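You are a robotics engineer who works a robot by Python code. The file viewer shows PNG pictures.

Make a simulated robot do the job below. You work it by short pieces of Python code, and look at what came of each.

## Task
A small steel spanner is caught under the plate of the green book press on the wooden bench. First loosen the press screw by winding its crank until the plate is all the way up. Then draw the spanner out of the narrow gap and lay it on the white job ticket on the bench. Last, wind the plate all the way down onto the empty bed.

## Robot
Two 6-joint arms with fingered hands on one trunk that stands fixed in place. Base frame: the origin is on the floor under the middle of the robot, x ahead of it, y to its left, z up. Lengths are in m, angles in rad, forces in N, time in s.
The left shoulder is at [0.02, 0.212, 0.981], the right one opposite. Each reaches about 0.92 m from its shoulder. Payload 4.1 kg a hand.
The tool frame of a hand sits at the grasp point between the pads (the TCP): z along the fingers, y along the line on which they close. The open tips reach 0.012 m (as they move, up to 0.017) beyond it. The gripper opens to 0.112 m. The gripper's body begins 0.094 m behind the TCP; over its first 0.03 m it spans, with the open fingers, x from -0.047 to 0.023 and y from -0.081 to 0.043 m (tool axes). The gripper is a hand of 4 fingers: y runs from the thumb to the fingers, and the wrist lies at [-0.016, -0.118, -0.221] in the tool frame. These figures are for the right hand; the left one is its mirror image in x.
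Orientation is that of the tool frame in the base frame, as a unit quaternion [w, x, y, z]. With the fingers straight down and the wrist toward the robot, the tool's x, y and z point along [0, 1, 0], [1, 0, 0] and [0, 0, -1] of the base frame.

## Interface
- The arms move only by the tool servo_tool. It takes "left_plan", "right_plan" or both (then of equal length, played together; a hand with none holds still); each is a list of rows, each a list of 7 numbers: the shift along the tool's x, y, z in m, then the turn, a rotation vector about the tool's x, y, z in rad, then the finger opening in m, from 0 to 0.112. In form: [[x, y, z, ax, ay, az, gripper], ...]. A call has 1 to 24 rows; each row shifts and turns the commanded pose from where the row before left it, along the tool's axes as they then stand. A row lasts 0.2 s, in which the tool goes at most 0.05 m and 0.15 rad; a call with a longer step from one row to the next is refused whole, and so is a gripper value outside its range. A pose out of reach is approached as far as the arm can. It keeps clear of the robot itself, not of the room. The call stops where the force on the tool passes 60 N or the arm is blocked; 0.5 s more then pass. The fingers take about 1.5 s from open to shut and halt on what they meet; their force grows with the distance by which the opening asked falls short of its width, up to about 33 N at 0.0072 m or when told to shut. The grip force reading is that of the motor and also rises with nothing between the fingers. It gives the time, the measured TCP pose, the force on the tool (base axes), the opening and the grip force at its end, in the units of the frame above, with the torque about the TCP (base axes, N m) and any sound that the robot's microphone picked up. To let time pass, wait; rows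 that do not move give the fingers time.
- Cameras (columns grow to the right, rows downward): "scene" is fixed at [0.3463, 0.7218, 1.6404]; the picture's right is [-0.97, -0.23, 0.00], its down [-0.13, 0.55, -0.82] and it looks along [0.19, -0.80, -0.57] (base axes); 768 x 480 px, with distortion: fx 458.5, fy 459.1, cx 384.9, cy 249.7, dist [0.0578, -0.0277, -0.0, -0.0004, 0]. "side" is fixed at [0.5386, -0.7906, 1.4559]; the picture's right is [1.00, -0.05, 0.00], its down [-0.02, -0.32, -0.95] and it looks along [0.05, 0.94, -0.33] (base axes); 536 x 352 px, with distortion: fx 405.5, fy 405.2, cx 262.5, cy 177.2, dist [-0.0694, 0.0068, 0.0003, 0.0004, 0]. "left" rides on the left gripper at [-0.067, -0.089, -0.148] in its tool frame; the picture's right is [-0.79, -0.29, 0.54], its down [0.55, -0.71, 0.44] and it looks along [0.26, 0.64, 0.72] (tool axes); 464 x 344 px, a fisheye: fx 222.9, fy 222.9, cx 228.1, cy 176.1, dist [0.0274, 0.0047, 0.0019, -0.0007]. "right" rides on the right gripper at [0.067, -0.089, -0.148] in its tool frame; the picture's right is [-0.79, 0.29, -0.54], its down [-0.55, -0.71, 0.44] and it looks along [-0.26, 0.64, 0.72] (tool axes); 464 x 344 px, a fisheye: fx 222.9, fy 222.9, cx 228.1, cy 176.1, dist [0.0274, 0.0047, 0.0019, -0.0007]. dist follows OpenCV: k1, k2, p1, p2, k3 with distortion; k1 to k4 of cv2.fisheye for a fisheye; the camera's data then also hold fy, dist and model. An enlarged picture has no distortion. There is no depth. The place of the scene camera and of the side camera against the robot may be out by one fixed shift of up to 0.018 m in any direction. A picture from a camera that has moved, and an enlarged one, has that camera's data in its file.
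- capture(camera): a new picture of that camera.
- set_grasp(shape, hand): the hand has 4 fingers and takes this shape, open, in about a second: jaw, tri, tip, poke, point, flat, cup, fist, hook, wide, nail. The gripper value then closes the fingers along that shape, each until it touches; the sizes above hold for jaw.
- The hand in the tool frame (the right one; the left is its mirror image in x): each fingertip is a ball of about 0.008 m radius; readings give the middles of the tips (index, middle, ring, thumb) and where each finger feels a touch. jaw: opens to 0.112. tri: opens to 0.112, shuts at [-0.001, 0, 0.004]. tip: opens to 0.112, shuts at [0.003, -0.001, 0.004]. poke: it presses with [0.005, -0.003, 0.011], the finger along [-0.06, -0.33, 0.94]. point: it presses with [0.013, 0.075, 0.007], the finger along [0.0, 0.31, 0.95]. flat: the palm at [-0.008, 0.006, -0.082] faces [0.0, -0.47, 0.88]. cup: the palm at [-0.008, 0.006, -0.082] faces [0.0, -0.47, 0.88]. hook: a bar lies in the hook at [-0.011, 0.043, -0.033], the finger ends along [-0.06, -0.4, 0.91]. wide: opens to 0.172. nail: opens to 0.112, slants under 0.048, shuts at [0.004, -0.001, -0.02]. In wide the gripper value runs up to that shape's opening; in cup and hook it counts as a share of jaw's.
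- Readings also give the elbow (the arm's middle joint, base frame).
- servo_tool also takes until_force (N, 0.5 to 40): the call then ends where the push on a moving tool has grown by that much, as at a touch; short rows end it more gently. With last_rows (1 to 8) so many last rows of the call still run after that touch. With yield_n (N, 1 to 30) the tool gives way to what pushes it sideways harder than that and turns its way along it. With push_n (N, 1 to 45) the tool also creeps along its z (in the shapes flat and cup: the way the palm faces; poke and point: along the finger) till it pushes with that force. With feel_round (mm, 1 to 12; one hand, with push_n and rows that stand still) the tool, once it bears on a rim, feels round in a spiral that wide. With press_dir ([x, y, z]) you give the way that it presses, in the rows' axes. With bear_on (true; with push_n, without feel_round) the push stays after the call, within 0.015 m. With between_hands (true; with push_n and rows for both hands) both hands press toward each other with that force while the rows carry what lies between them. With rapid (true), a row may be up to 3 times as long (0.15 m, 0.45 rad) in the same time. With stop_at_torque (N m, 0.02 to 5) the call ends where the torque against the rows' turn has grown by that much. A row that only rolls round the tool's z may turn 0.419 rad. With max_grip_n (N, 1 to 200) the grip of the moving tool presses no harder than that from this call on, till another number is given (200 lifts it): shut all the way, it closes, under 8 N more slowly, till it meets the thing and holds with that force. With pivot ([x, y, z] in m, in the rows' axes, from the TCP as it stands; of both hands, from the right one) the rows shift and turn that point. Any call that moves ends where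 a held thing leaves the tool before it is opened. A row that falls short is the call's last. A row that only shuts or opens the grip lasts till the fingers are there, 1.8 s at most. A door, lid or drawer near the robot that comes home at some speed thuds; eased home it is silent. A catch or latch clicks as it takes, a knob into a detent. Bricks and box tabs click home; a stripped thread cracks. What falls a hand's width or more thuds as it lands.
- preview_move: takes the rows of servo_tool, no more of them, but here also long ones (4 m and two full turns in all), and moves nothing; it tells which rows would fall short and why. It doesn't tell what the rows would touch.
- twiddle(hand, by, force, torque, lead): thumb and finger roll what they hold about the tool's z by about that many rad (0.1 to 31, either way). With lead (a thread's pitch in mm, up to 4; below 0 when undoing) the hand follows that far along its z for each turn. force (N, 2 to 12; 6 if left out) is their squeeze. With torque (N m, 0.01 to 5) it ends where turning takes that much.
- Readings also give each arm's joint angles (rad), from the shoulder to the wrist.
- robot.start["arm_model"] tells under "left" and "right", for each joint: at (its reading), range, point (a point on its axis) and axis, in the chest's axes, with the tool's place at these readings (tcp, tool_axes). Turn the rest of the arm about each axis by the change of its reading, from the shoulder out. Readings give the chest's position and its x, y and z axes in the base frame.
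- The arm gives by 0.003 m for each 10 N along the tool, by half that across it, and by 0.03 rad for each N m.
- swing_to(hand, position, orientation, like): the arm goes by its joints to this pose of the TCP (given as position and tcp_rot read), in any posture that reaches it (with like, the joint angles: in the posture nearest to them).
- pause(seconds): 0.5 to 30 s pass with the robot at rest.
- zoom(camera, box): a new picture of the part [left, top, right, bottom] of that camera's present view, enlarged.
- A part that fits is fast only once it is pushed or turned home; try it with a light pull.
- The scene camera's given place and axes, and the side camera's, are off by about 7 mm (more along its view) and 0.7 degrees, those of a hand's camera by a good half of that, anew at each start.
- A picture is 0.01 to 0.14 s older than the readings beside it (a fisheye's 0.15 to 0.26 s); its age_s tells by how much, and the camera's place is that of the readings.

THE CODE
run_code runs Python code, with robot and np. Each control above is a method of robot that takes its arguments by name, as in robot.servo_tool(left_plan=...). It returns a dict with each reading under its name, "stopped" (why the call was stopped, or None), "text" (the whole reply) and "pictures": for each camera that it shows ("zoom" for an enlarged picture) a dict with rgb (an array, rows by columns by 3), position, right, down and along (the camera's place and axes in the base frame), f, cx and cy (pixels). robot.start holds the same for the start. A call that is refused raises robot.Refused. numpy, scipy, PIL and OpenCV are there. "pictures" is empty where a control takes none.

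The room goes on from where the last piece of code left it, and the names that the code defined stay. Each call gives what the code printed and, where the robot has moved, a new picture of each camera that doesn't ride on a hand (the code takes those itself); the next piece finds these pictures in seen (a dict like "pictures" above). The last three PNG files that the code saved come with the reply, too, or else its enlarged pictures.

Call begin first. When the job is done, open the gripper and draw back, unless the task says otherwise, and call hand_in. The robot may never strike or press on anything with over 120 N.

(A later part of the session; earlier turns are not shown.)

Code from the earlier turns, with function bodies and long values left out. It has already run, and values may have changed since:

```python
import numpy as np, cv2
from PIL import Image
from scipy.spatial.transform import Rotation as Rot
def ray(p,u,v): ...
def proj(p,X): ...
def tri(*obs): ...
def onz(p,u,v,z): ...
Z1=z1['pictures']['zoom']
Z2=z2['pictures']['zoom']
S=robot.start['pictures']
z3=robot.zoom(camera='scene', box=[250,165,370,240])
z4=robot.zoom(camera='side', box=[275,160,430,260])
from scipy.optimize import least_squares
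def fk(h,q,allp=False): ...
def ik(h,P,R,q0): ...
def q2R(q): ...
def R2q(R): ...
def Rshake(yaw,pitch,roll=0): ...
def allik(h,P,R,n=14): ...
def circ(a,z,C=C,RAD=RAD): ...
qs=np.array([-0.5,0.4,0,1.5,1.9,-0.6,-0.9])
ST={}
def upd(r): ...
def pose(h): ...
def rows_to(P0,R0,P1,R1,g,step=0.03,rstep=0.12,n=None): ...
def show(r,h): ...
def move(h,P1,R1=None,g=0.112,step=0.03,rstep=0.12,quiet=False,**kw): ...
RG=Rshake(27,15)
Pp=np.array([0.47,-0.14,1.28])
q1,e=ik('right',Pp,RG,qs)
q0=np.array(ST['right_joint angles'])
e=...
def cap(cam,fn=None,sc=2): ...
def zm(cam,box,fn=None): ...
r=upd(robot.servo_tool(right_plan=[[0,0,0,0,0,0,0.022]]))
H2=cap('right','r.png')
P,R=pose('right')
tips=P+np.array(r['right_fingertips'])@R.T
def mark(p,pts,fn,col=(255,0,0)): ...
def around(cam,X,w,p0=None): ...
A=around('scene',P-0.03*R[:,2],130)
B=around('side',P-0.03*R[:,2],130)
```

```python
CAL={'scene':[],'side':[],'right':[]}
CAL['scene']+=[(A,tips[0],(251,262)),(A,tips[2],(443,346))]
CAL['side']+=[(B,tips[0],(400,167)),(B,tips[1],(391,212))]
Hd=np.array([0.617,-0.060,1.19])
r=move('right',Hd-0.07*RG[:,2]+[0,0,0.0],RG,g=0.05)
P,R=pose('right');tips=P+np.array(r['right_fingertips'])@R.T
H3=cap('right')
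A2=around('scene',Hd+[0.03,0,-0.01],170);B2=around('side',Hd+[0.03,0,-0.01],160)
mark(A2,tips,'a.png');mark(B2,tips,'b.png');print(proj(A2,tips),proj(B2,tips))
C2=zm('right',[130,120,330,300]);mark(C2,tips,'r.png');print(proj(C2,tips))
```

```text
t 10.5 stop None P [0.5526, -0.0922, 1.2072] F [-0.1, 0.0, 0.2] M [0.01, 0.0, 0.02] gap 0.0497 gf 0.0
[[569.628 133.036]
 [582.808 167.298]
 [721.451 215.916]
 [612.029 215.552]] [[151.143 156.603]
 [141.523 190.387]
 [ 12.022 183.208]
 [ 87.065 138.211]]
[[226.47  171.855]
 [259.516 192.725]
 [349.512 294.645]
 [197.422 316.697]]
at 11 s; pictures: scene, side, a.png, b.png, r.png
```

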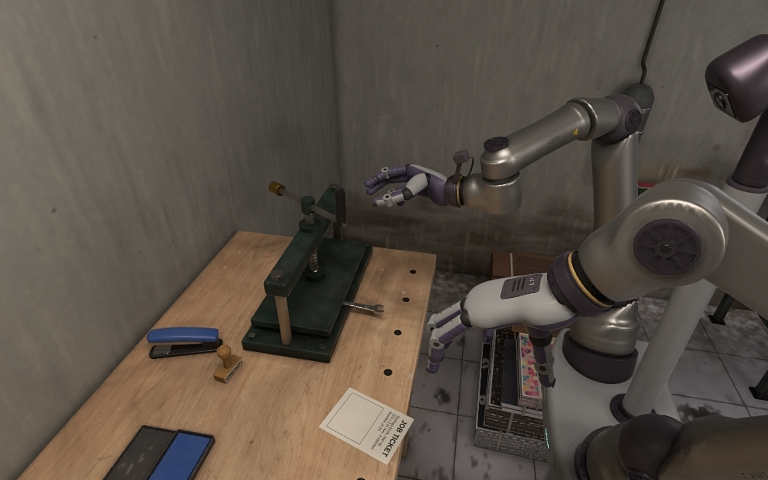

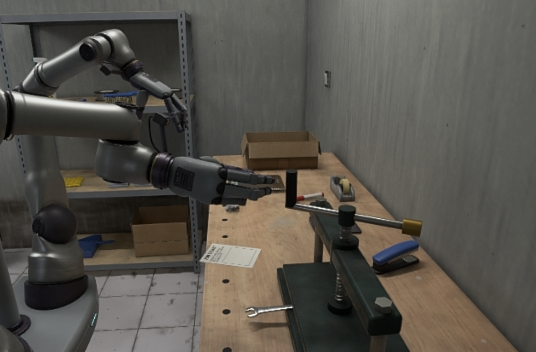

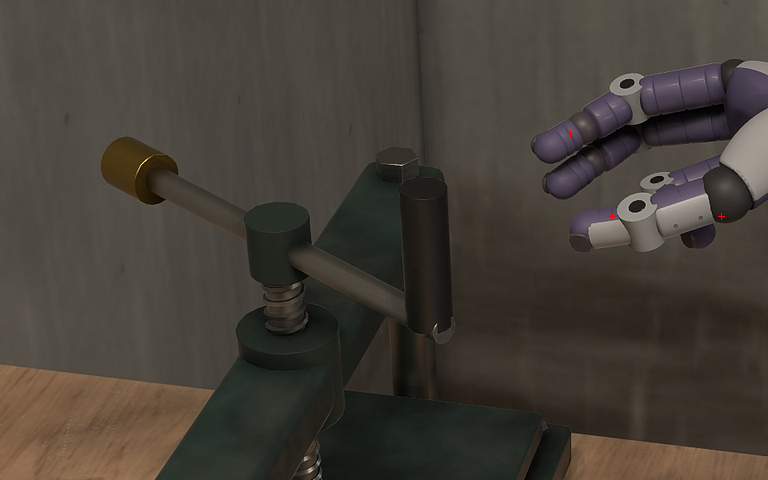

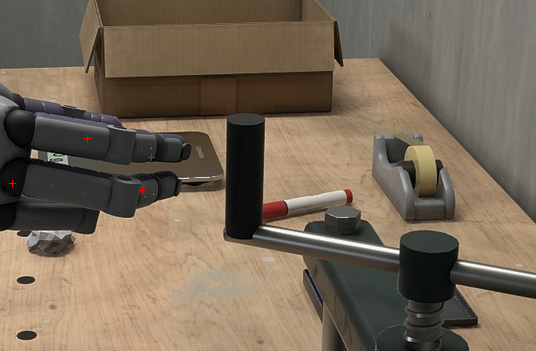

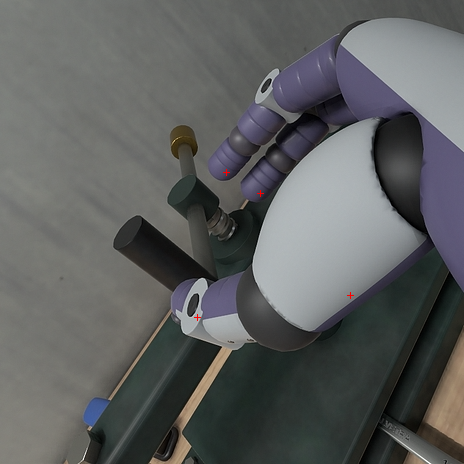

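```python
Z3=z3['pictures']['zoom'];Z4=z4['pictures']['zoom']
CAL['scene']+=[(A2,tips[0],(549,148)),(A2,tips[1],(561,183)),(A2,tips[2],(698,235)),(A2,tips[3],(585,231))]
CAL['side']+=[(B2,tips[0],(175,149)),(B2,tips[1],(165,183))]
CAL['right']+=[(C2,tips[0],(222,167)),(C2,tips[1],(254,187))]
h=lambda u,v:((u+.5)/2-.5,(v+.5)/2-.5)
OBS={'htop':[('scene',A2,(424,189)),('side',B2,(245.5,118)),('right',C2,(127,232)),('right',H2,h(354,513)),('right',S['right'],h(1270-928,118)),('left',S['left'],h(482,139))],
'hub':[('scene',A2,(278,218)),('side',B2,(429,241)),('right',C2,(180,191)),('right',H2,h(394,460)),('right',S['right'],h(1320-928,145)),('left',S['left'],h(503,119))],
'brass':[('scene',A2,(139.5,170.5)),('side',Z4,(472,235)),('right',C2,(183,141)),('right',H2,h(398,407)),('right',S['right'],h(1372-928,143)),('left',S['left'],h(501,91))],
'boltL':[('scene',Z1,(286,258)),('side',B2,(343,213)),('right',S['right'],h(1166-928,110))],
'boltR':[('scene',A2,(397,156)),('side',Z2,(351,260)),('left',S['left'],h(622,76))],
'spin':[('scene',Z1,(437,326)),('side',Z2,(190,268)),('right',H2,h(549,618)),('right',S['right'],h(1198-928,286)),('left',S['left'],h(586,288))],
}
CAMS=['scene','side','right','left']
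def corr(p,c):
    q=dict(p);Rc=np.stack([p['right'],p['down'],p['along']],1)
    q['position']=np.array(p['position'])+Rc@c[:3]
    R2=Rc@Rot.from_rotvec(c[3:]).as_matrix();q['right'],q['down'],q['along']=R2.T
    return q
def bundle():
    names=list(OBS);X0=np.concatenate([tri(*[(p,*uv) for c,p,uv in OBS[n]])[0] for n in names])
    def f(x):
        cc={c:x[6*i:6*i+6] for i,c in enumerate(CAMS)};res=[]
        for c in CAMS:
            s=0.011 if c in('scene','side') else 0.003; a=0.010 if c in('scene','side') else 0.006
            res+=list(cc[c][:3]/s)+list(cc[c][3:]/a)
            for p,X,uv in CAL.get(c,[]):
                d=np.linalg.norm(X-p['position']);res+=list((proj(corr(p,cc[c]),X)[0]-uv)/p['f']*d/0.0012)
        for i,n in enumerate(names):
            X=x[24+3*i:27+3*i]
            for c,p,uv in OBS[n]:
                d=np.linalg.norm(X-p['position']);sg=np.hypot(1.0,0.0007*p['f']/d)
                if c in('right','left'): sg=np.hypot(sg,0.002*p['f'])
                res+=list((proj(corr(p,cc[c]),X)[0]-uv)/sg)
        return np.array(res)
    s=least_squares(f,np.r_[np.zeros(24),X0],x_scale=0.01)
    print('rms',np.sqrt(np.mean(s.fun**2)),np.abs(s.fun).max())
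    return {c:s.x[6*i:6*i+6] for i,c in enumerate(CAMS)},{n:s.x[24+3*i:27+3*i] for i,n in enumerate(names)}
CC,PT=bundle()
np.set_printoptions(precision=4)
print(CC);print(PT);print(np.linalg.norm((PT['htop']-PT['hub'])[:2]),(PT['boltL']+PT['boltR'])/2)
```

```text
rms 0.4846759927270962 1.7343551703655842
{'scene': array([ 0.0118, -0.0051,  0.0006,  0.0026, -0.0006, -0.0099]), 'side': array([-0.0107,  0.0041,  0.0103, -0.0006, -0.0028,  0.0018]), 'right': array([ 0.0018,  0.0016, -0.0024, -0.0019, -0.0011, -0.003 ]), 'left': array([ 0.0023,  0.0008,  0.0013, -0.0037,  0.003 ,  0.004 ])}
{'htop': array([ 0.6172, -0.0675,  1.2135]), 'hub': array([ 0.7127, -0.1195,  1.1588]), 'brass': array([ 0.8132, -0.1755,  1.144 ]), 'boltL': array([0.7045, 0.0721, 1.0974]), 'boltR': array([ 0.721 , -0.3125,  1.0979]), 'spin': array([ 0.6252, -0.0728,  0.9155])}
0.10875268206014785 [ 0.7127 -0.1202  1.0977]
at 11 s; pictures: none, as the robot has not moved
```

```python
C=np.array([0.7127,-0.1198]);RG=Rshake(27,18)
Hd=np.array([0.6168,-0.0673,1.196])
fw=np.array([np.cos(np.radians(27)),np.sin(np.radians(27)),0])
r=move('right',Hd-0.05*fw,RG,g=0.05)
r=move('right',Hd+0.003*fw,RG,g=0.05,step=0.01,until_force=5)
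def look(X=None,w=150,hand=True):
    X=pose('right')[0] if X is None else X
    a=around('scene',X,w);b=around('side',X,w)
    Image.fromarray(a['rgb']).save('a.png');Image.fromarray(b['rgb']).save('b.png')
    c=zm('right',[140,130,300,290],'r.png') if hand else None
    return a,b,c
_=look()
```

```text
t 11.1 stop None P [0.5744, -0.0899, 1.1958] F [-1.0, -0.1, -0.3] M [0.01, 0.01, 0.0] gap 0.0497 gf 0.2
t 13.6 stop None P [0.6202, -0.0635, 1.1958] F [-0.2, 0.3, -0.2] M [-0.04, -0.04, -0.01] gap 0.0497 gf 0.0
at 14 s; pictures: scene, side, a.png, b.png, r.png
```

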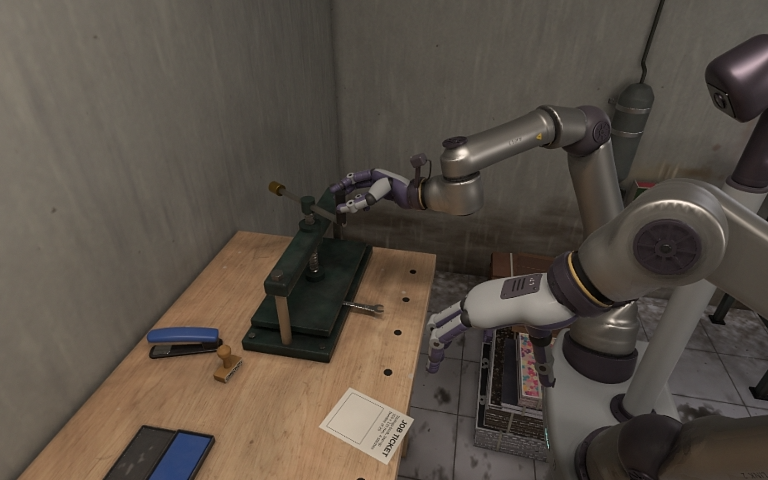

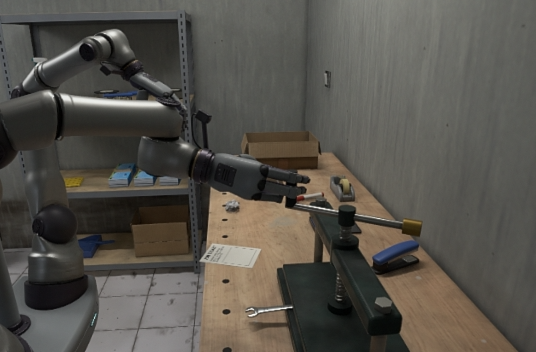

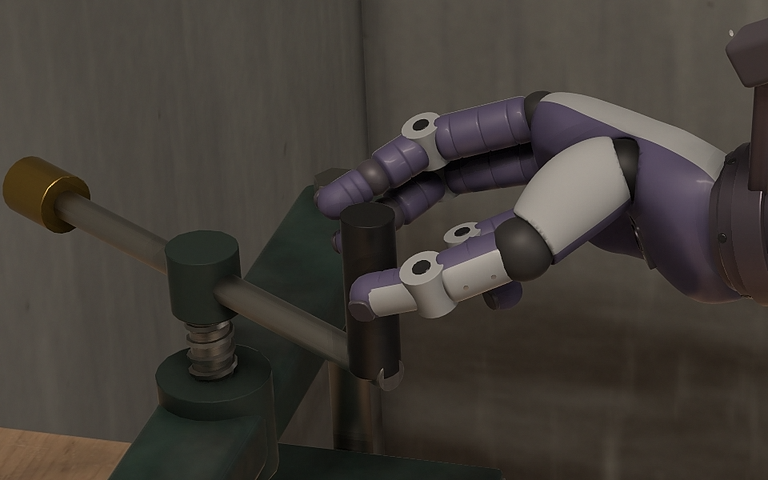

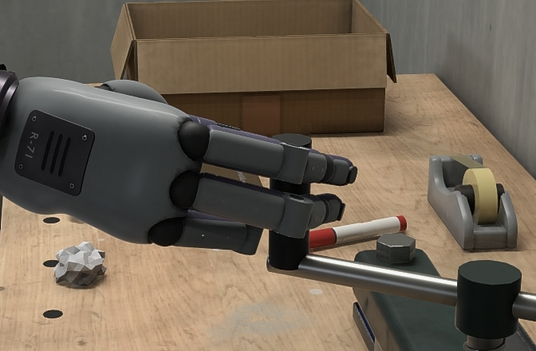

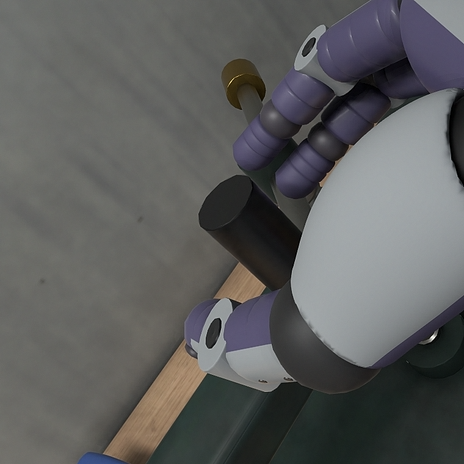

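```python
r=upd(robot.servo_tool(right_plan=[[0,0,0,0,0,0,0.0]]+[[0,0,0,0,0,0,0.0]]*3,max_grip_n=12))
print(r['text'])
print('F tool',RG.T@np.array(r['right_ft_force']))
_=look()
```

```text
clock: 16.3
left_position: [0.2979, 0.318, 1.2189]
left_tcp_rot: [-0.001, 0.752, 0.659, 0.0]
left_ft_force: [0.2, -0.4, -0.6]
left_mean force: [-0.07, 0.13, 0.06]
left_moment: [0.03, 0.02, 0.0]
left_finger_gap: 0.1113
left_gripper_force: 0.0
left_shape: jaw
left_fingertips: [[-0.0118, 0.0635, 0.004], [0.0115, 0.0639, 0.004], [0.0345, 0.0639, -0.0003], [0.0002, -0.0638, 0.0019]]
left_joint angles: [-0.503, -0.386, 0.0, 1.758, -0.501, 1.304, 0.274]
left_elbow: [-0.0713, 0.3842, 1.3025]
right_position: [0.6215, -0.0639, 1.1965]
right_tcp_rot: [-0.138, 0.787, 0.19, 0.571]
right_ft_force: [2.0, 1.2, -0.9]
right_mean force: [0.59, 0.04, 0.11]
right_moment: [-0.03, 0.03, 0.04]
right_finger_gap: 0.0168
right_gripper_force: 11.6
right_shape: tri
right_fingertips: [[0.0067, 0.0152, 0.0029], [-0.0105, 0.017, 0.0037], [-0.0268, -0.0244, -0.0579], [-0.0001, -0.0163, 0.0028]]
right_touch: [[0.0071, 0.01, 0.0018], [-0.0108, 0.0107, 0.0023], -, [-0.0006, -0.0096, 0.0025]]
right_joint angles: [-0.606, 0.396, 0.0, 1.562, 1.459, -0.866, -0.175]
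right_elbow: [0.1663, -0.2286, 1.3237]
right joints allow a turn about the tool's z of: [1.396, -4.014]
chest position: [-0.0007, -0.0002, 0.9797]
chest axes: [[1.0, 0.0, -0.0001], [0.0, 1.0, 0.0], [0.0001, 0.0, 1.0]]
F tool [-0.1369 -0.1612  2.491 ]
at 16 s; pictures: scene, side, a.png, b.png, r.png
```

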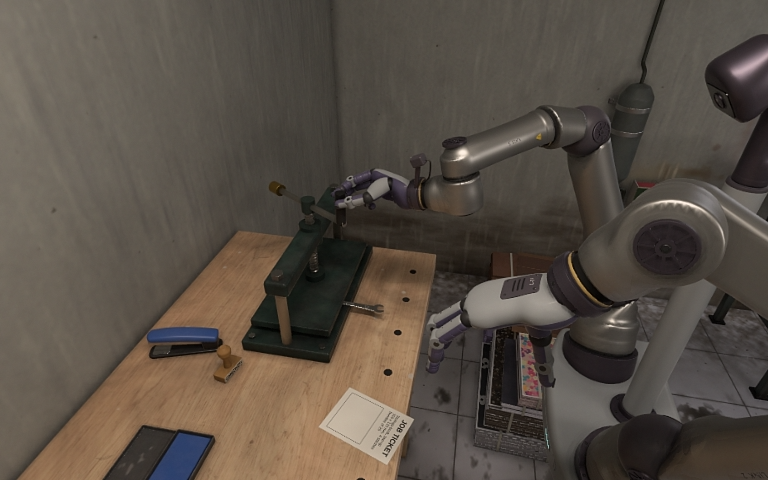

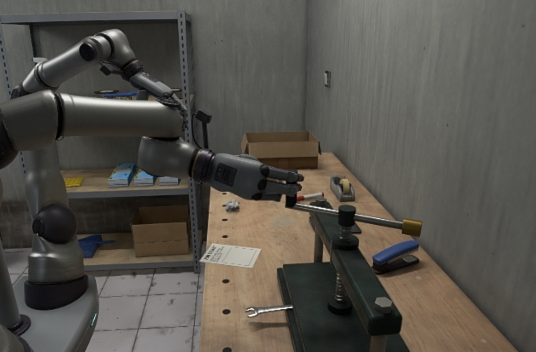

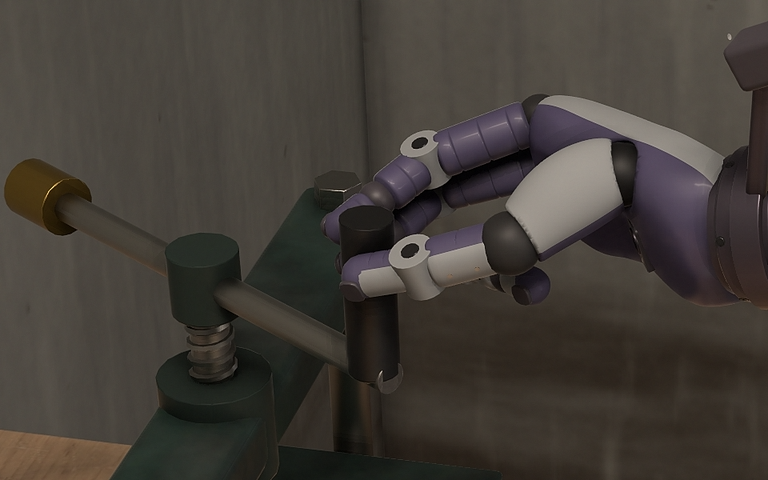

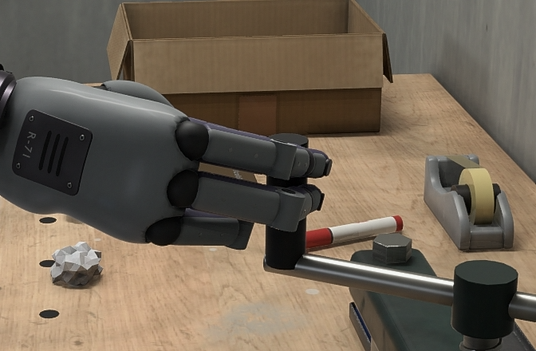

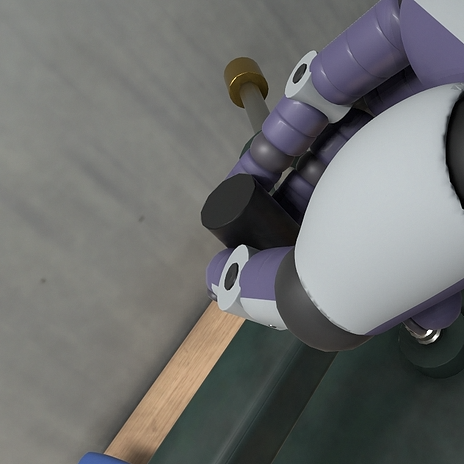

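```python
r=upd(robot.servo_tool(right_plan=[[0,0,0,0,0,0,0.032]]))
P0=pose('right')[0]
r=move('right',P0+0.004*fw,RG,g=0.032)
r=upd(robot.servo_tool(right_plan=[[0,0,0,0,0,0,0.0]]+[[0,0,0,0,0,0,0.0]]*3,max_grip_n=200))
show(r,'right');print(r['right_fingertips'],r.get('right_touch'),r.get('right_mean force'))
```

```text
t 18.4 stop None P [0.6248, -0.0626, 1.1969] F [0.8, 0.6, 0.4] M [-0.01, 0.01, 0.02] gap 0.0329 gf 0.1
t 20.3 stop None P [0.6252, -0.0625, 1.1969] F [0.7, 1.6, 0.2] M [-0.05, -0.03, -0.07] gap 0.0125 gf 33.1
[[0.0071, 0.0122, 0.003], [-0.0113, 0.0155, 0.0043], [-0.0283, -0.0239, -0.055], [0.0003, -0.0129, 0.0019]] [[0.0064, 0.01, -0.0033], [-0.0107, 0.0101, 0.0019], None, [-0.0001, -0.0088, -0.0023]] [0.58, 0.25, -0.13]
at 20 s; pictures: scene, side
```

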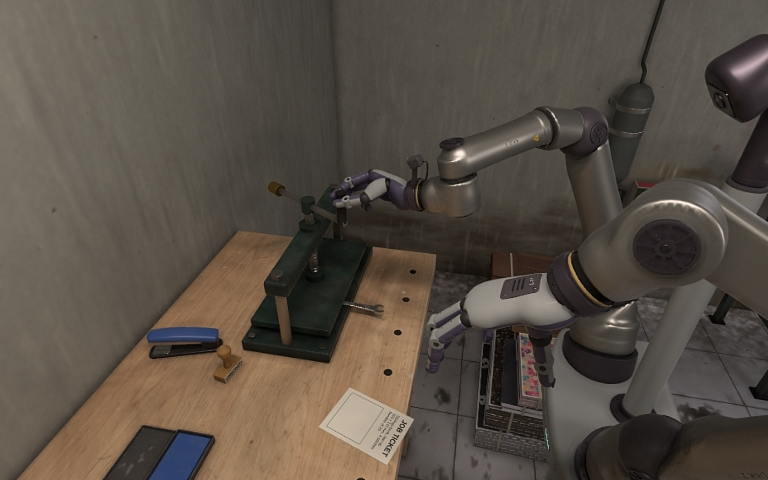

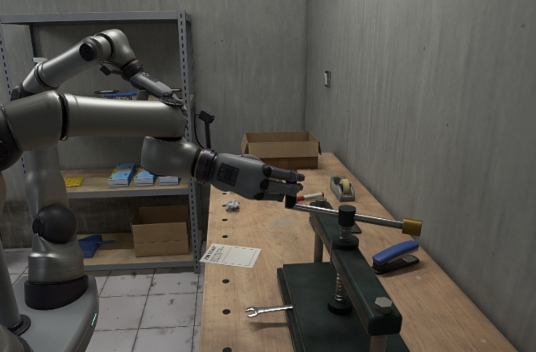

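```python
RAD=0.1095;ANG=151.4;LEAD=0.008
LOG=[]
def crank(da,dstep=5,extra=np.zeros(3),still=3,**kw):
    global ANG
    n=max(1,int(np.ceil(abs(da)/dstep)));R=pose('right')[1];rows=[]
    for i in range(n):
        a0,a1=np.radians(ANG+da*i/n),np.radians(ANG+da*(i+1)/n)
        d=np.array([RAD*(np.cos(a1)-np.cos(a0)),RAD*(np.sin(a1)-np.sin(a0)),LEAD*(a1-a0)/2/np.pi])+np.array(extra)/n
        rows.append([*map(float,R.T@d),0,0,0,0.0])
    r=upd(robot.servo_tool(right_plan=rows+[[0,0,0,0,0,0,0.0]]*still,**kw))
    ANG+=da
    F=np.array(r.get('right_mean force',r['right_ft_force']));a=np.radians(ANG)
    er=np.array([np.cos(a),np.sin(a),0]);et=np.array([-np.sin(a),np.cos(a),0])
    P=np.array(r['right_position'])
    tz=[None if t is None else round(t[2]*1000,1) for t in r.get('right_touch',[])]
    print(f"a {ANG:.0f} P {P} Fr {F@er:.1f} Ft {F@et:.1f} Fz {F[2]:.1f} M {r['right_moment']} gap {r['right_finger_gap']} touch z {tz} stop {r['stopped']}",[l for l in r['text'].split('\n') if 'sound' in l or 'hear' in l])
    LOG.append((ANG,P,F))
    return r,F@er,F@et,F[2]
for i in range(5):
    r,fr,ft,fz=crank(2,dstep=1)
    if r['stopped'] or abs(ft)>25 or abs(fr)>15:break
_=look()
```

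```text
a 153 P [ 0.6229 -0.0652  1.1965] Fr 0.1 Ft -2.7 Fz 0.0 M [-0.08, -0.07, -0.03] gap 0.0125 touch z [-4.2, 2.4, None, -3.4] stop None []
a 155 P [ 0.6211 -0.0696  1.1957] Fr -0.4 Ft -2.0 Fz -0.2 M [-0.06, -0.05, -0.06] gap 0.0124 touch z [-5.7, 2.1, None, -5.8] stop None []
a 157 P [ 0.6205 -0.0746  1.1964] Fr -2.7 Ft -2.2 Fz -0.3 M [-0.04, -0.06, -0.02] gap 0.0123 touch z [-4.8, 1.2, None, -6.4] stop None []
a 159 P [ 0.6198 -0.075   1.1972] Fr -4.2 Ft -1.9 Fz -0.2 M [-0.05, -0.05, -0.04] gap 0.0124 touch z [-6.6, 1.6, None, -6.1] stop None []
a 161 P [ 0.6191 -0.0788  1.1972] Fr -4.4 Ft -2.3 Fz 0.1 M [-0.01, -0.03, 0.01] gap 0.0123 touch z [-7.9, 1.0, None, -6.1] stop None []
at 26 s; pictures: scene, side, a.png, b.png, r.png
```

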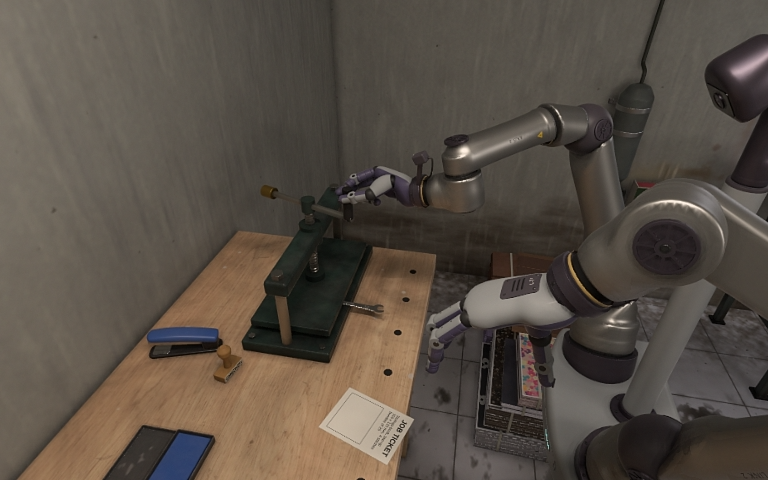

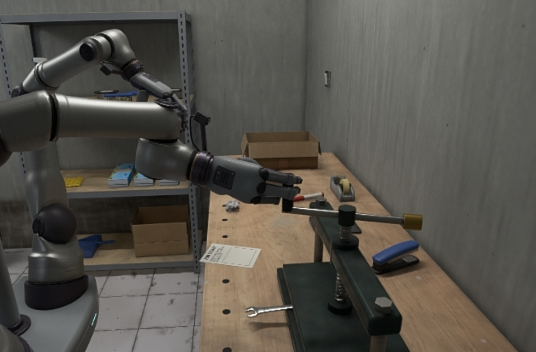

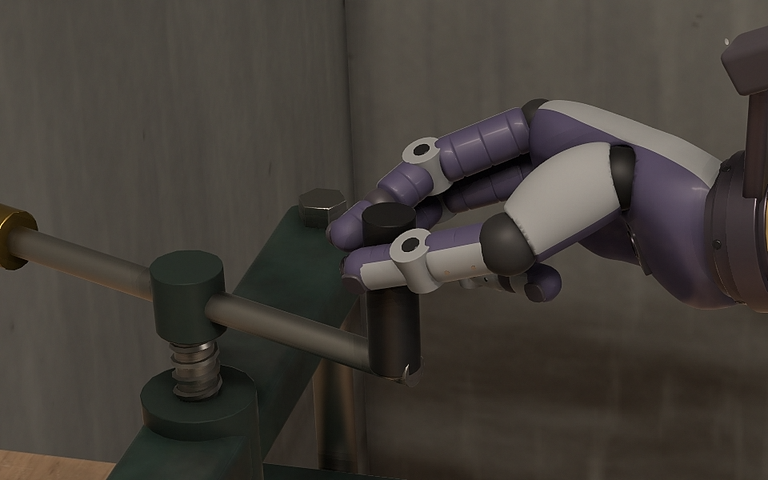

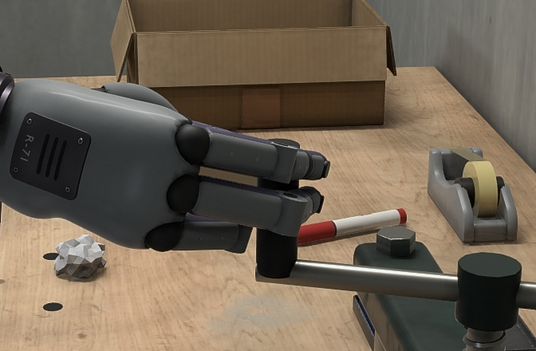

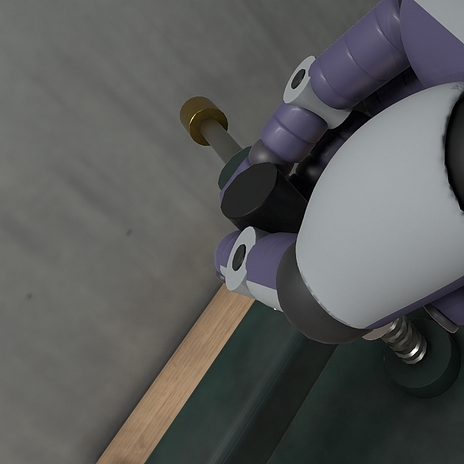

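```python
fr=-4.4;fz=0
def wind(total,step=15,dstep=3,ftmax=10,gain=0.00012,**kw):
    global fr,fz
    for i in range(int(round(abs(total)/step))):
        a=np.radians(ANG);ex=np.array([np.cos(a)*fr*gain,np.sin(a)*fr*gain,fz*gain])
        r,fr,ft,fz=crank(np.sign(total)*step,dstep=dstep,extra=ex,**kw)
        if r['stopped'] or abs(ft)>ftmax or abs(fr)>18 or abs(fz)>15: print('HALT');break
    return r
r=wind(105)
_=look()
```

```text
a 176 P [ 0.6168 -0.1078  1.1959] Fr -10.7 Ft -3.4 Fz -0.2 M [0.02, -0.09, 0.15] gap 0.0121 touch z [-10.1, -2.7, None, -8.4] stop None []
a 191 P [ 0.6212 -0.1324  1.1962] Fr -16.3 Ft -3.8 Fz 0.2 M [-0.01, 0.0, 0.23] gap 0.0116 touch z [-15.5, -3.9, None, -9.7] stop None []
a 206 P [ 0.6323 -0.1572  1.1966] Fr -18.6 Ft -3.8 Fz -0.2 M [-0.06, 0.01, 0.13] gap 0.0115 touch z [-15.1, -6.1, None, -11.7] stop None []
HALT
at 31 s; pictures: scene, side, a.png, b.png, r.png
```

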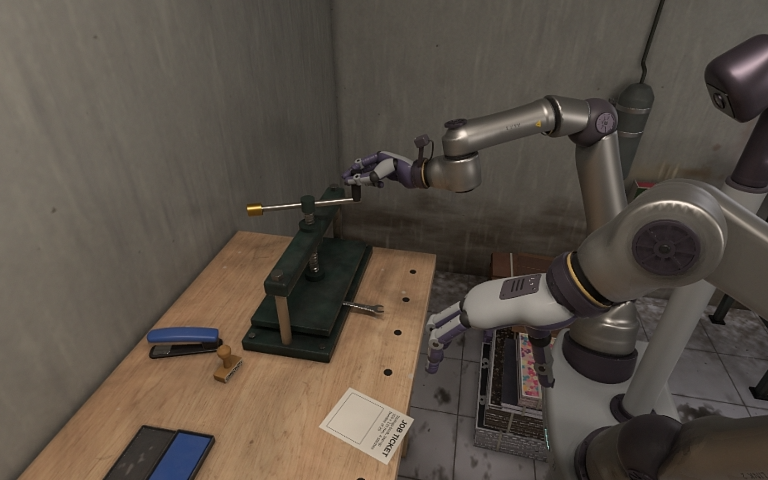

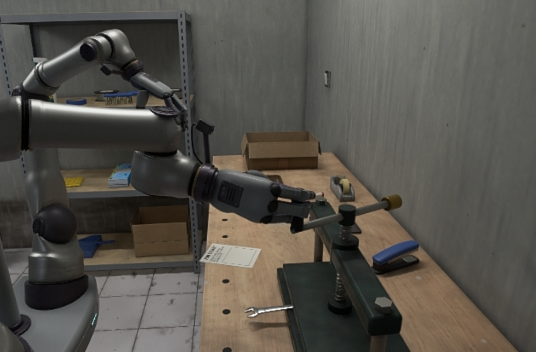

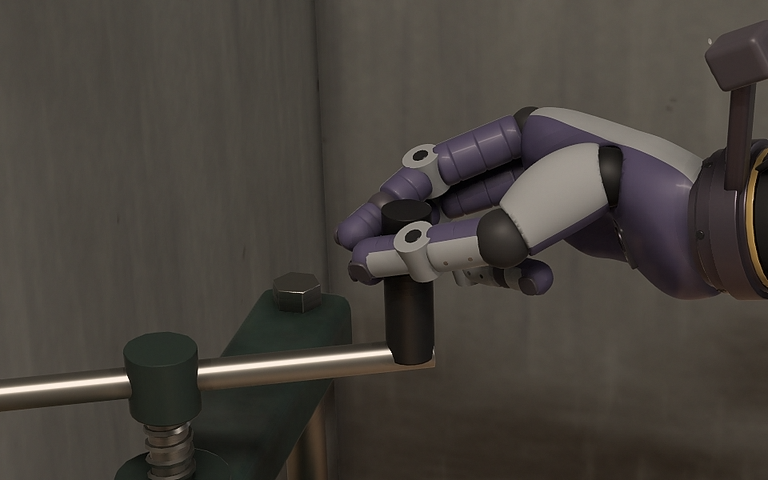

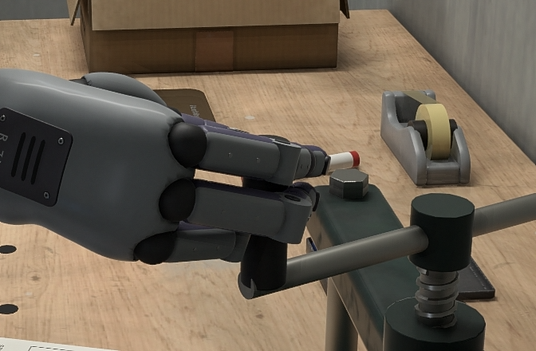

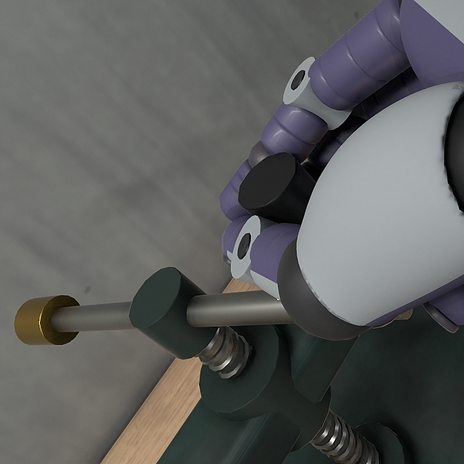

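```python
r=upd(robot.servo_tool(right_plan=[[0,0,0,0,0,0,0.03]]+[[0,0,0,0,0,0,0.03]]*3));show(r,'right')
qs=np.array(r['right_joint angles'])
for yaw,pitch in [(27,15),(27,13),(27,11),(32,13),(32,15)]:
  for z in (1.19,1.22,1.24):
    R=Rshake(yaw,pitch);q=qs;Q=[];E=[];f_=np.array([np.cos(np.radians(yaw)),np.sin(np.radians(yaw))])
    for a in range(210,571,30):
        q,e=ik('right',circ(a,z,np.array([0.7147,-0.118])+0.027*f_,0.11),R,q);Q.append(q);E.append(e)
    Q=np.array(Q);print(yaw,pitch,z,'min',Q.min(0).round(2),'max',Q.max(0).round(2),'err',round(max(E),4))
a,b,c=look()
```

```text
t 34.4 stop None P [0.6357, -0.1539, 1.1969] F [-0.6, -0.1, 0.1] M [0.01, 0.02, 0.0] gap 0.0298 gf 0.2
27 15 1.19 min [-0.61  0.31  0.    0.42  1.29 -0.86 -1.  ] max [-0.17  1.01  0.    1.64  2.06 -0.42 -0.03] err 0.0
27 15 1.22 min [-0.62  0.29  0.    0.12  1.42 -0.86 -1.27] max [-0.17  1.1   0.    1.56  2.28 -0.44 -0.18] err 0.0
27 15 1.24 min [-0.62  0.28  0.    0.05  1.5  -0.86 -1.33] max [-0.17  1.13  0.    1.5   2.32 -0.45 -0.27] err 0.0067
27 13 1.19 min [-0.61  0.32  0.    0.48  1.21 -0.87 -0.89] max [-0.18  1.    0.    1.67  1.97 -0.41  0.05] err 0.0
27 13 1.22 min [-0.62  0.29  0.    0.28  1.34 -0.86 -1.12] max [-0.17  1.05  0.    1.59  2.16 -0.43 -0.09] err 0.0
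27 13 1.24 min [-0.62  0.28  0.    0.04  1.43 -0.85 -1.3 ] max [-0.17  1.14  0.    1.53  2.31 -0.44 -0.18] err 0.0031
27 11 1.19 min [-0.62  0.32  0.    0.52  1.14 -0.88 -0.78] max [-0.19  0.99  0.    1.7   1.89 -0.41  0.14] err 0.0
27 11 1.22 min [-0.62  0.3   0.    0.36  1.27 -0.86 -1.  ] max [-0.18  1.02  0.    1.62  2.07 -0.41 -0.  ] err 0.0
27 11 1.24 min [-0.63  0.28  0.    0.12  1.35 -0.86 -1.22] max [-0.18  1.09  0.    1.56  2.26 -0.42 -0.1 ] err 0.0
32 13 1.19 min [-0.59  0.29  0.    0.54  1.17 -0.76 -1.  ] max [-0.13  0.96  0.    1.69  2.09 -0.29  0.06] err 0.0
32 13 1.22 min [-0.59  0.27  0.    0.38  1.34 -0.74 -1.21] max [-0.12  0.99  0.    1.61  2.28 -0.3  -0.1 ] err 0.0
32 13 1.24 min [-0.59  0.26  0.    0.12  1.43 -0.74 -1.42] max [-0.12  1.08  0.    1.55  2.46 -0.31 -0.21] err 0.0
32 15 1.19 min [-0.58  0.29  0.    0.5   1.26 -0.75 -1.11] max [-0.12  0.97  0.    1.67  2.18 -0.3  -0.04] err 0.0
32 15 1.22 min [-0.59  0.27  0.    0.3   1.42 -0.74 -1.32] max [-0.11  1.01  0.    1.58  2.36 -0.31 -0.2 ] err 0.0
32 15 1.24 min [-0.59  0.26  0.    0.03  1.55 -1.47 -1.71] max [-0.12  1.12  0.    1.51  2.54 -0.33 -0.4 ] err 0.1173
at 34 s; pictures: scene, side, a.png, b.png, r.png
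```

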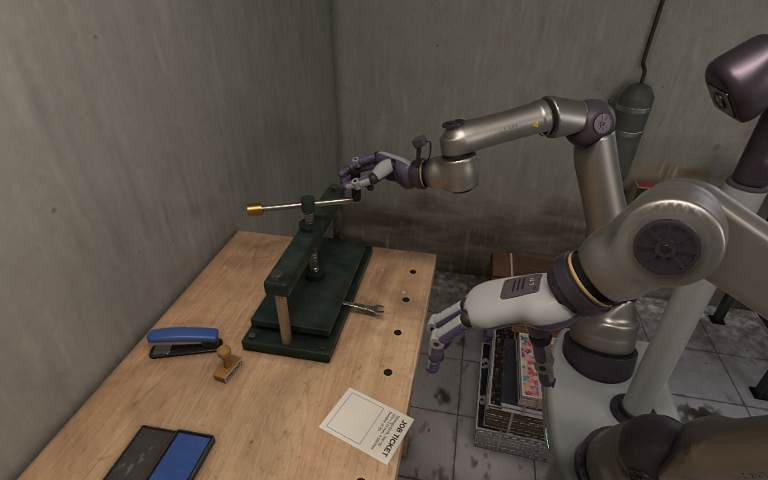

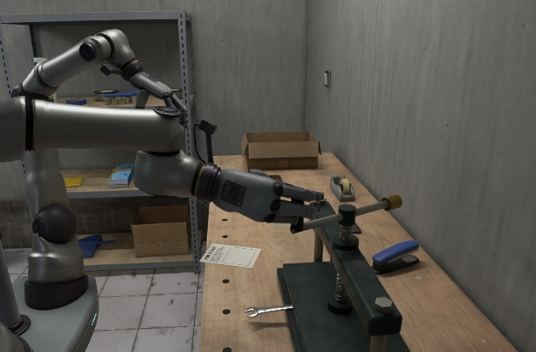

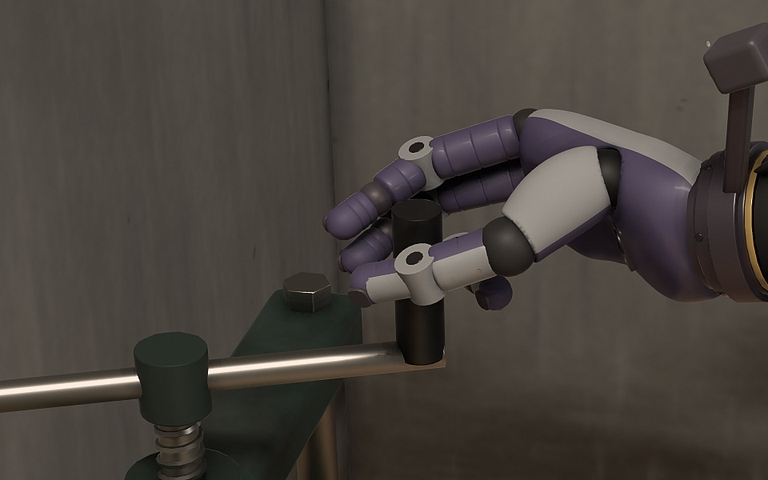

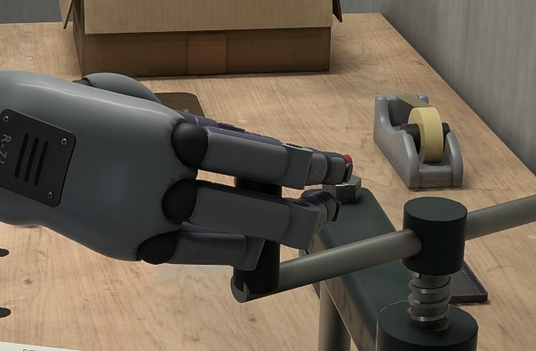

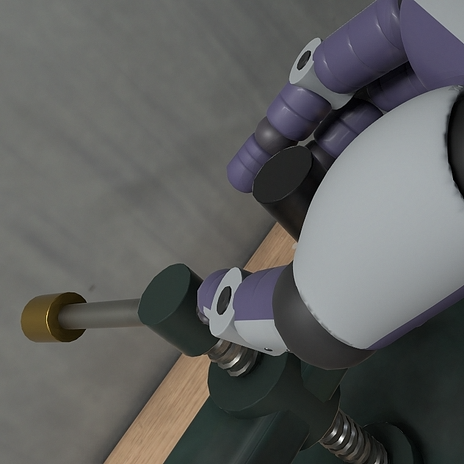

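```python
RG=Rshake(27,13)
P0=pose('right')[0]
r=move('right',np.r_[P0[:2],1.1925]+0.006*fw,RG,g=0.03,step=0.004,rstep=0.03,until_force=4)
r=upd(robot.servo_tool(right_plan=[[0,0,0,0,0,0,0.0]]*4,max_grip_n=15));show(r,'right');print(r['right_fingertips'],r.get('right_touch'),r.get('right_mean force'))
def nudge(d,g=0.0,n=1,**kw):
    R=pose('right')[1]
    r=upd(robot.servo_tool(right_plan=[[*map(float,R.T@np.array(d)/n),0,0,0,g]]*n+[[0,0,0,0,0,0,g]]*3,**kw))
    print(np.array(r['right_position']),'Fm',r.get('right_mean force'),'gap',r['right_finger_gap'],'gf',r['right_gripper_force'],r.get('right_touch'),r['stopped'])
    return r
for i in range(5):
    r=nudge(0.003*fw)
    if np.linalg.norm(r['right_mean force'])>3:break
a,b,c=look()
```

```text
t 35.4 stop None P [0.631, -0.1611, 1.1933] F [-1.4, 0.2, 0.2] M [-0.01, 0.01, -0.02] gap 0.0298 gf 0.0
t 37.7 stop None P [0.6321, -0.1601, 1.1938] F [3.0, 3.4, 0.5] M [-0.01, -0.06, -0.03] gap 0.004 gf 15.3
[[0.0071, 0.0079, 0.0024], [-0.0111, 0.0062, 0.0031], [-0.0269, -0.0243, -0.0586], [-0.0006, -0.0082, 0.0025]] [[0.0086, 0.0095, -0.014], [-0.0118, 0.0095, -0.0074], None, [0.0002, -0.0098, -0.0124]] [0.89, 1.05, -0.09]
[ 0.6344 -0.1593  1.193 ] Fm [-0.54, 2.51, -0.18] gap 0.004 gf 15.0 [[0.0071, 0.0098, -0.0157], [-0.0121, 0.0082, -0.0088], None, [-0.0005, -0.0095, -0.0133]] None
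[ 0.6369 -0.1577  1.1928] Fm [-1.2, 2.2, 0.1] gap 0.0039 gf 15.6 [[0.0072, 0.0103, -0.0184], [-0.0121, 0.0099, -0.0134], None, [-0.0001, -0.006, -0.0112]] None
[ 0.6395 -0.1566  1.1935] Fm [-1.69, 2.11, 0.04] gap 0.0028 gf 14.7 [[0.0062, 0.0111, -0.021], [-0.0118, 0.0103, -0.0158], None, [0.0005, -0.0094, -0.0221]] None
[ 0.6413 -0.1561  1.1958] Fm [-1.22, 2.69, -0.15] gap 0.002 gf 15.3 [None, None, None, [-0.0008, -0.007, -0.0231]] None
[ 0.6448 -0.1531  1.1953] Fm [-1.12, 1.78, -0.72] gap 0.0016 gf 14.9 [None, None, None, [0.0004, -0.0084, -0.026]] stopped in row 3 (right hand): the held thing left the tool; the commanded pose is now the measured one
at 43 s; pictures: scene, side, a.png, b.png, r.png
```

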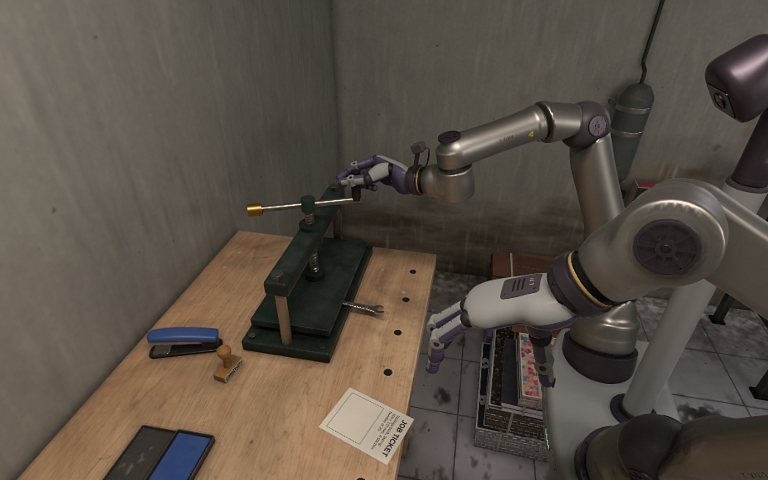

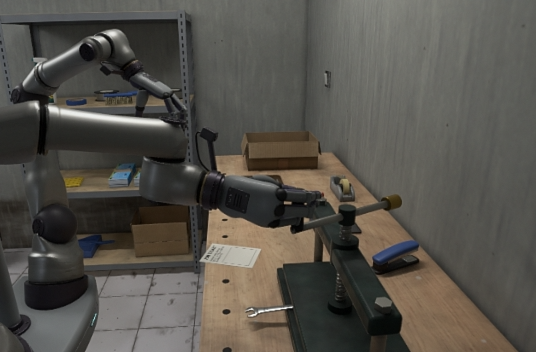

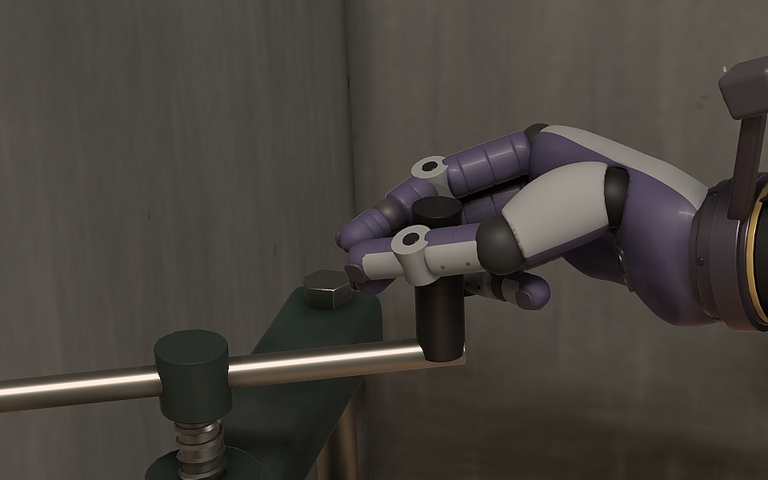

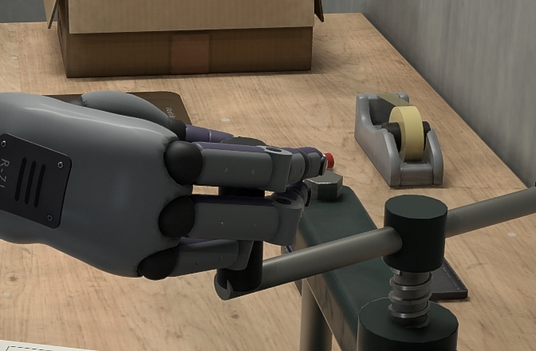

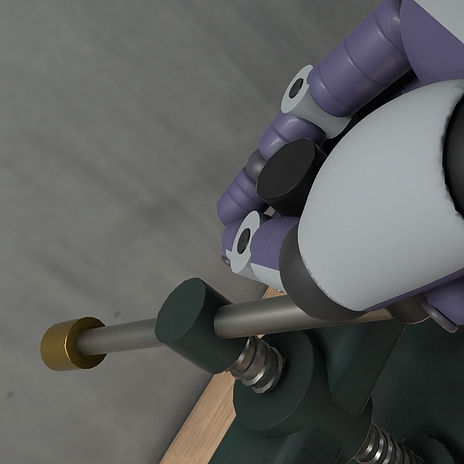

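```python
for i in range(6):
    r=nudge(0.003*fw)
    if np.array(r['right_mean force'])@fw<-2.5:break
a,b,c=look()
```

```text
[ 0.6473 -0.1523  1.1939] Fm [-1.74, -0.81, 0.3] gap 0.0016 gf 14.8 [None, None, [-0.0291, 0.0072, -0.0364], [0.0004, -0.008, -0.0289]] None
[ 0.6475 -0.1541  1.1943] Fm [-5.73, -3.74, -0.62] gap 0.0016 gf 14.4 [None, None, [-0.0291, 0.0067, -0.0371], [0.0002, -0.0078, -0.0287]] None
at 44 s; pictures: scene, side, a.png, b.png, r.png
```

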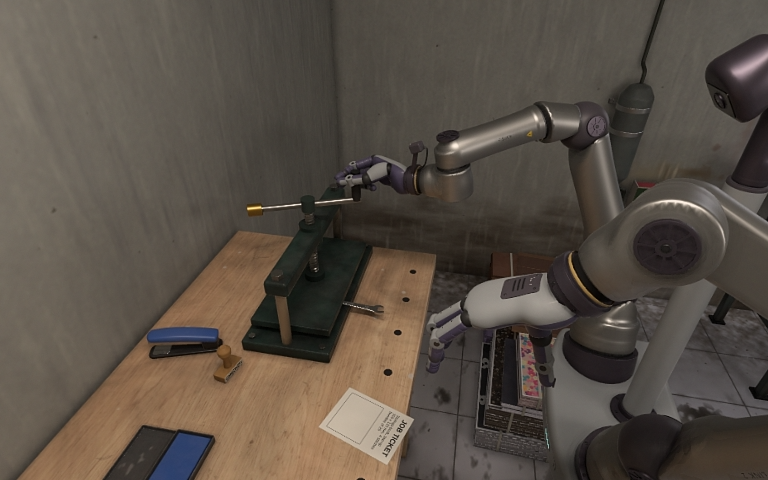

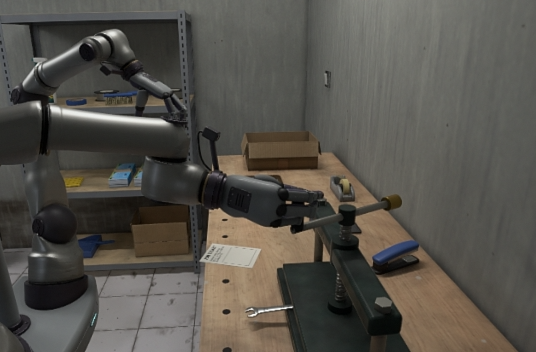

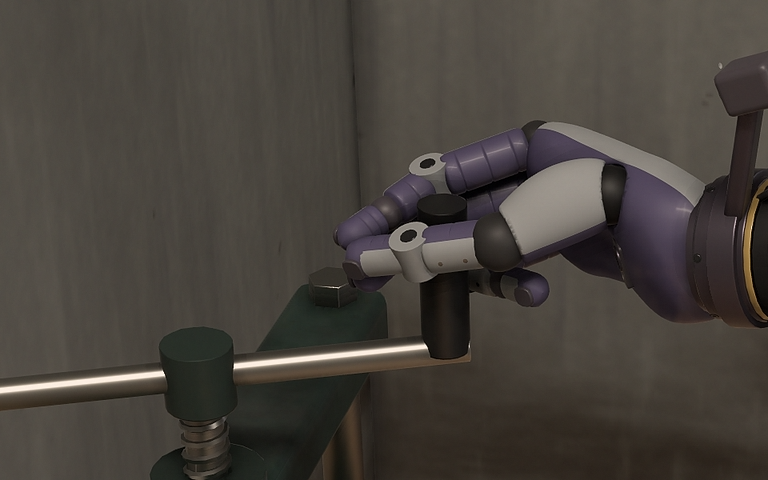

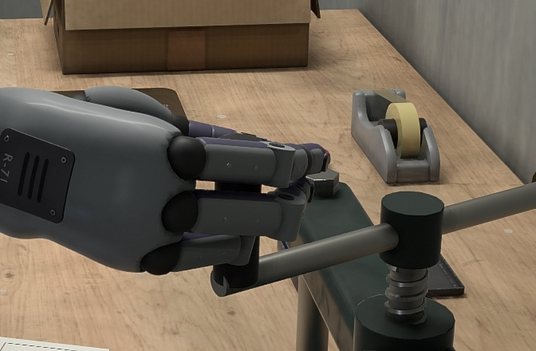

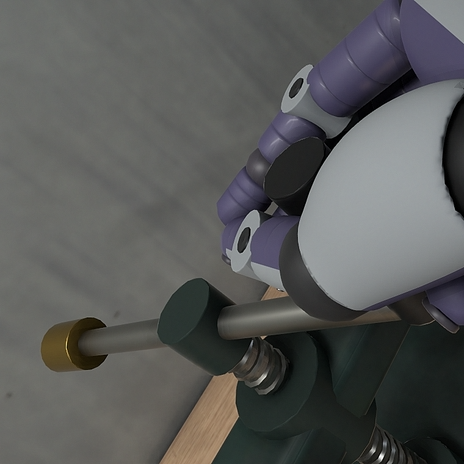

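```python
PC=np.array([0.6501,-0.1504,1.1945]);CT=np.array([0.739,-0.101]);ANG=208.;Z0=1.1925;A0=208.;LEAD=0.008
def tgt(a): return np.r_[CT+RAD*np.array([np.cos(np.radians(a)),np.sin(np.radians(a))]),Z0+LEAD*(a-A0)/360]
def crank(da,dstep=4,still=3,g=0.0,**kw):
    global ANG,PC
    n=max(1,int(np.ceil(abs(da)/dstep)));P,R=pose('right');rows=[];p=PC.copy()
    err=tgt(ANG)-PC
    for i in range(n):
        t=tgt(ANG+da*(i+1)/n)-err*(1-(i+1)/n)
        rows.append([*map(float,R.T@(t-p)),0,0,0,g]);p=t
    r=upd(robot.servo_tool(right_plan=rows+[[0,0,0,0,0,0,g]]*still,**kw))
    P=np.array(r['right_position'])
    if r['stopped']:
        PC=P.copy();am=np.degrees(np.arctan2(P[1]-CT[1],P[0]-CT[0]));ANG=ANG+(am-ANG+180)%360-180
    else: ANG+=da;PC=p
    F=np.array(r.get('right_mean force',r['right_ft_force']));a=np.radians(ANG)
    er=np.array([np.cos(a),np.sin(a),0]);et=np.array([-np.sin(a),np.cos(a),0])
    tz=[None if t is None else (np.array(t)*1000).round().astype(int).tolist() for t in r.get('right_touch',[])]
    ex=[l for l in r['text'].split('\n') if not l.startswith(('left','right_','chest','clock','right joints','at '))]
    print(f"a {ANG:.0f} e {((P-tgt(ANG))*1000).round(1)} Fr {F@er:.1f} Ft {F@et:.1f} Fz {F[2]:.1f} gap {r['right_finger_gap']} t {tz} q4 {r['right_joint angles'][3]}",r['stopped'] or '',ex or '')
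    LOG.append((ANG,P,F))
    return r,F@er,F@et,F[2]
def wind(total,step=15,dstep=4,ftmax=8,**kw):
    end=ANG+total
    for i in range(60):
        if abs(end-ANG)<1:break
        r,fr,ft,fz=crank(np.sign(total)*min(step,abs(end-ANG)),dstep=dstep,**kw)
        if (r['stopped'] and 'left the tool' not in r['stopped']) or abs(ft)>ftmax or abs(fr)>12 or abs(fz)>8: print('HALT');break
    return r
crank(0,max_grip_n=20)
r=wind(107)
_=look()
```

```text
a 208 e [ 1.7 -0.3  0.5] Fr -0.6 Ft -0.3 Fz 0.2 gap 0.0007 t [[7, 12, -26], None, None, [-1, -6, -25]] q4 1.653  
a 223 e [-0.5 -0.4  1.8] Fr -1.0 Ft -2.4 Fz 0.1 gap 0.0006 t [None, None, None, [0, -8, -26]] q4 1.606  
a 238 e [-0.3 -0.   1.1] Fr -1.9 Ft -2.4 Fz 0.2 gap 0.0004 t [None, None, None, [1, -9, -28]] q4 1.524  
a 253 e [-0.3 -1.7  0.6] Fr 0.2 Ft -3.2 Fz -0.9 gap 0.0004 t [None, None, [-27, 4, -39], [1, -10, -32]] q4 1.419  
a 268 e [-1.  -2.5 -0.1] Fr 1.4 Ft -3.1 Fz -0.6 gap 0.0004 t [None, None, [-28, 4, -38], [1, -9, -29]] q4 1.295  
a 283 e [-0.9 -4.9 -0.2] Fr 3.8 Ft -2.8 Fz -0.0 gap 0.0004 t [None, None, [-28, 6, -38], [1, -9, -30]] q4 1.154  
a 298 e [-0.1 -5.4  0. ] Fr 2.1 Ft -2.5 Fz -0.1 gap 0.0004 t [None, None, [-29, 8, -36], [0, -7, -28]] q4 1.0  
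a 313 e [-0.6 -4.   1.1] Fr 2.0 Ft -2.8 Fz -0.6 gap 0.0 t [None, None, [-29, 9, -36], None] q4 0.852  
a 315 e [-1.4 -4.7  1.1] Fr 2.9 Ft -3.2 Fz 0.8 gap 0.0 t [[8, 16, -30], [-12, 13, -22], [-29, 9, -36], None] q4 0.833
at 57 s; pictures: scene, side, a.png, b.png, r.png
```

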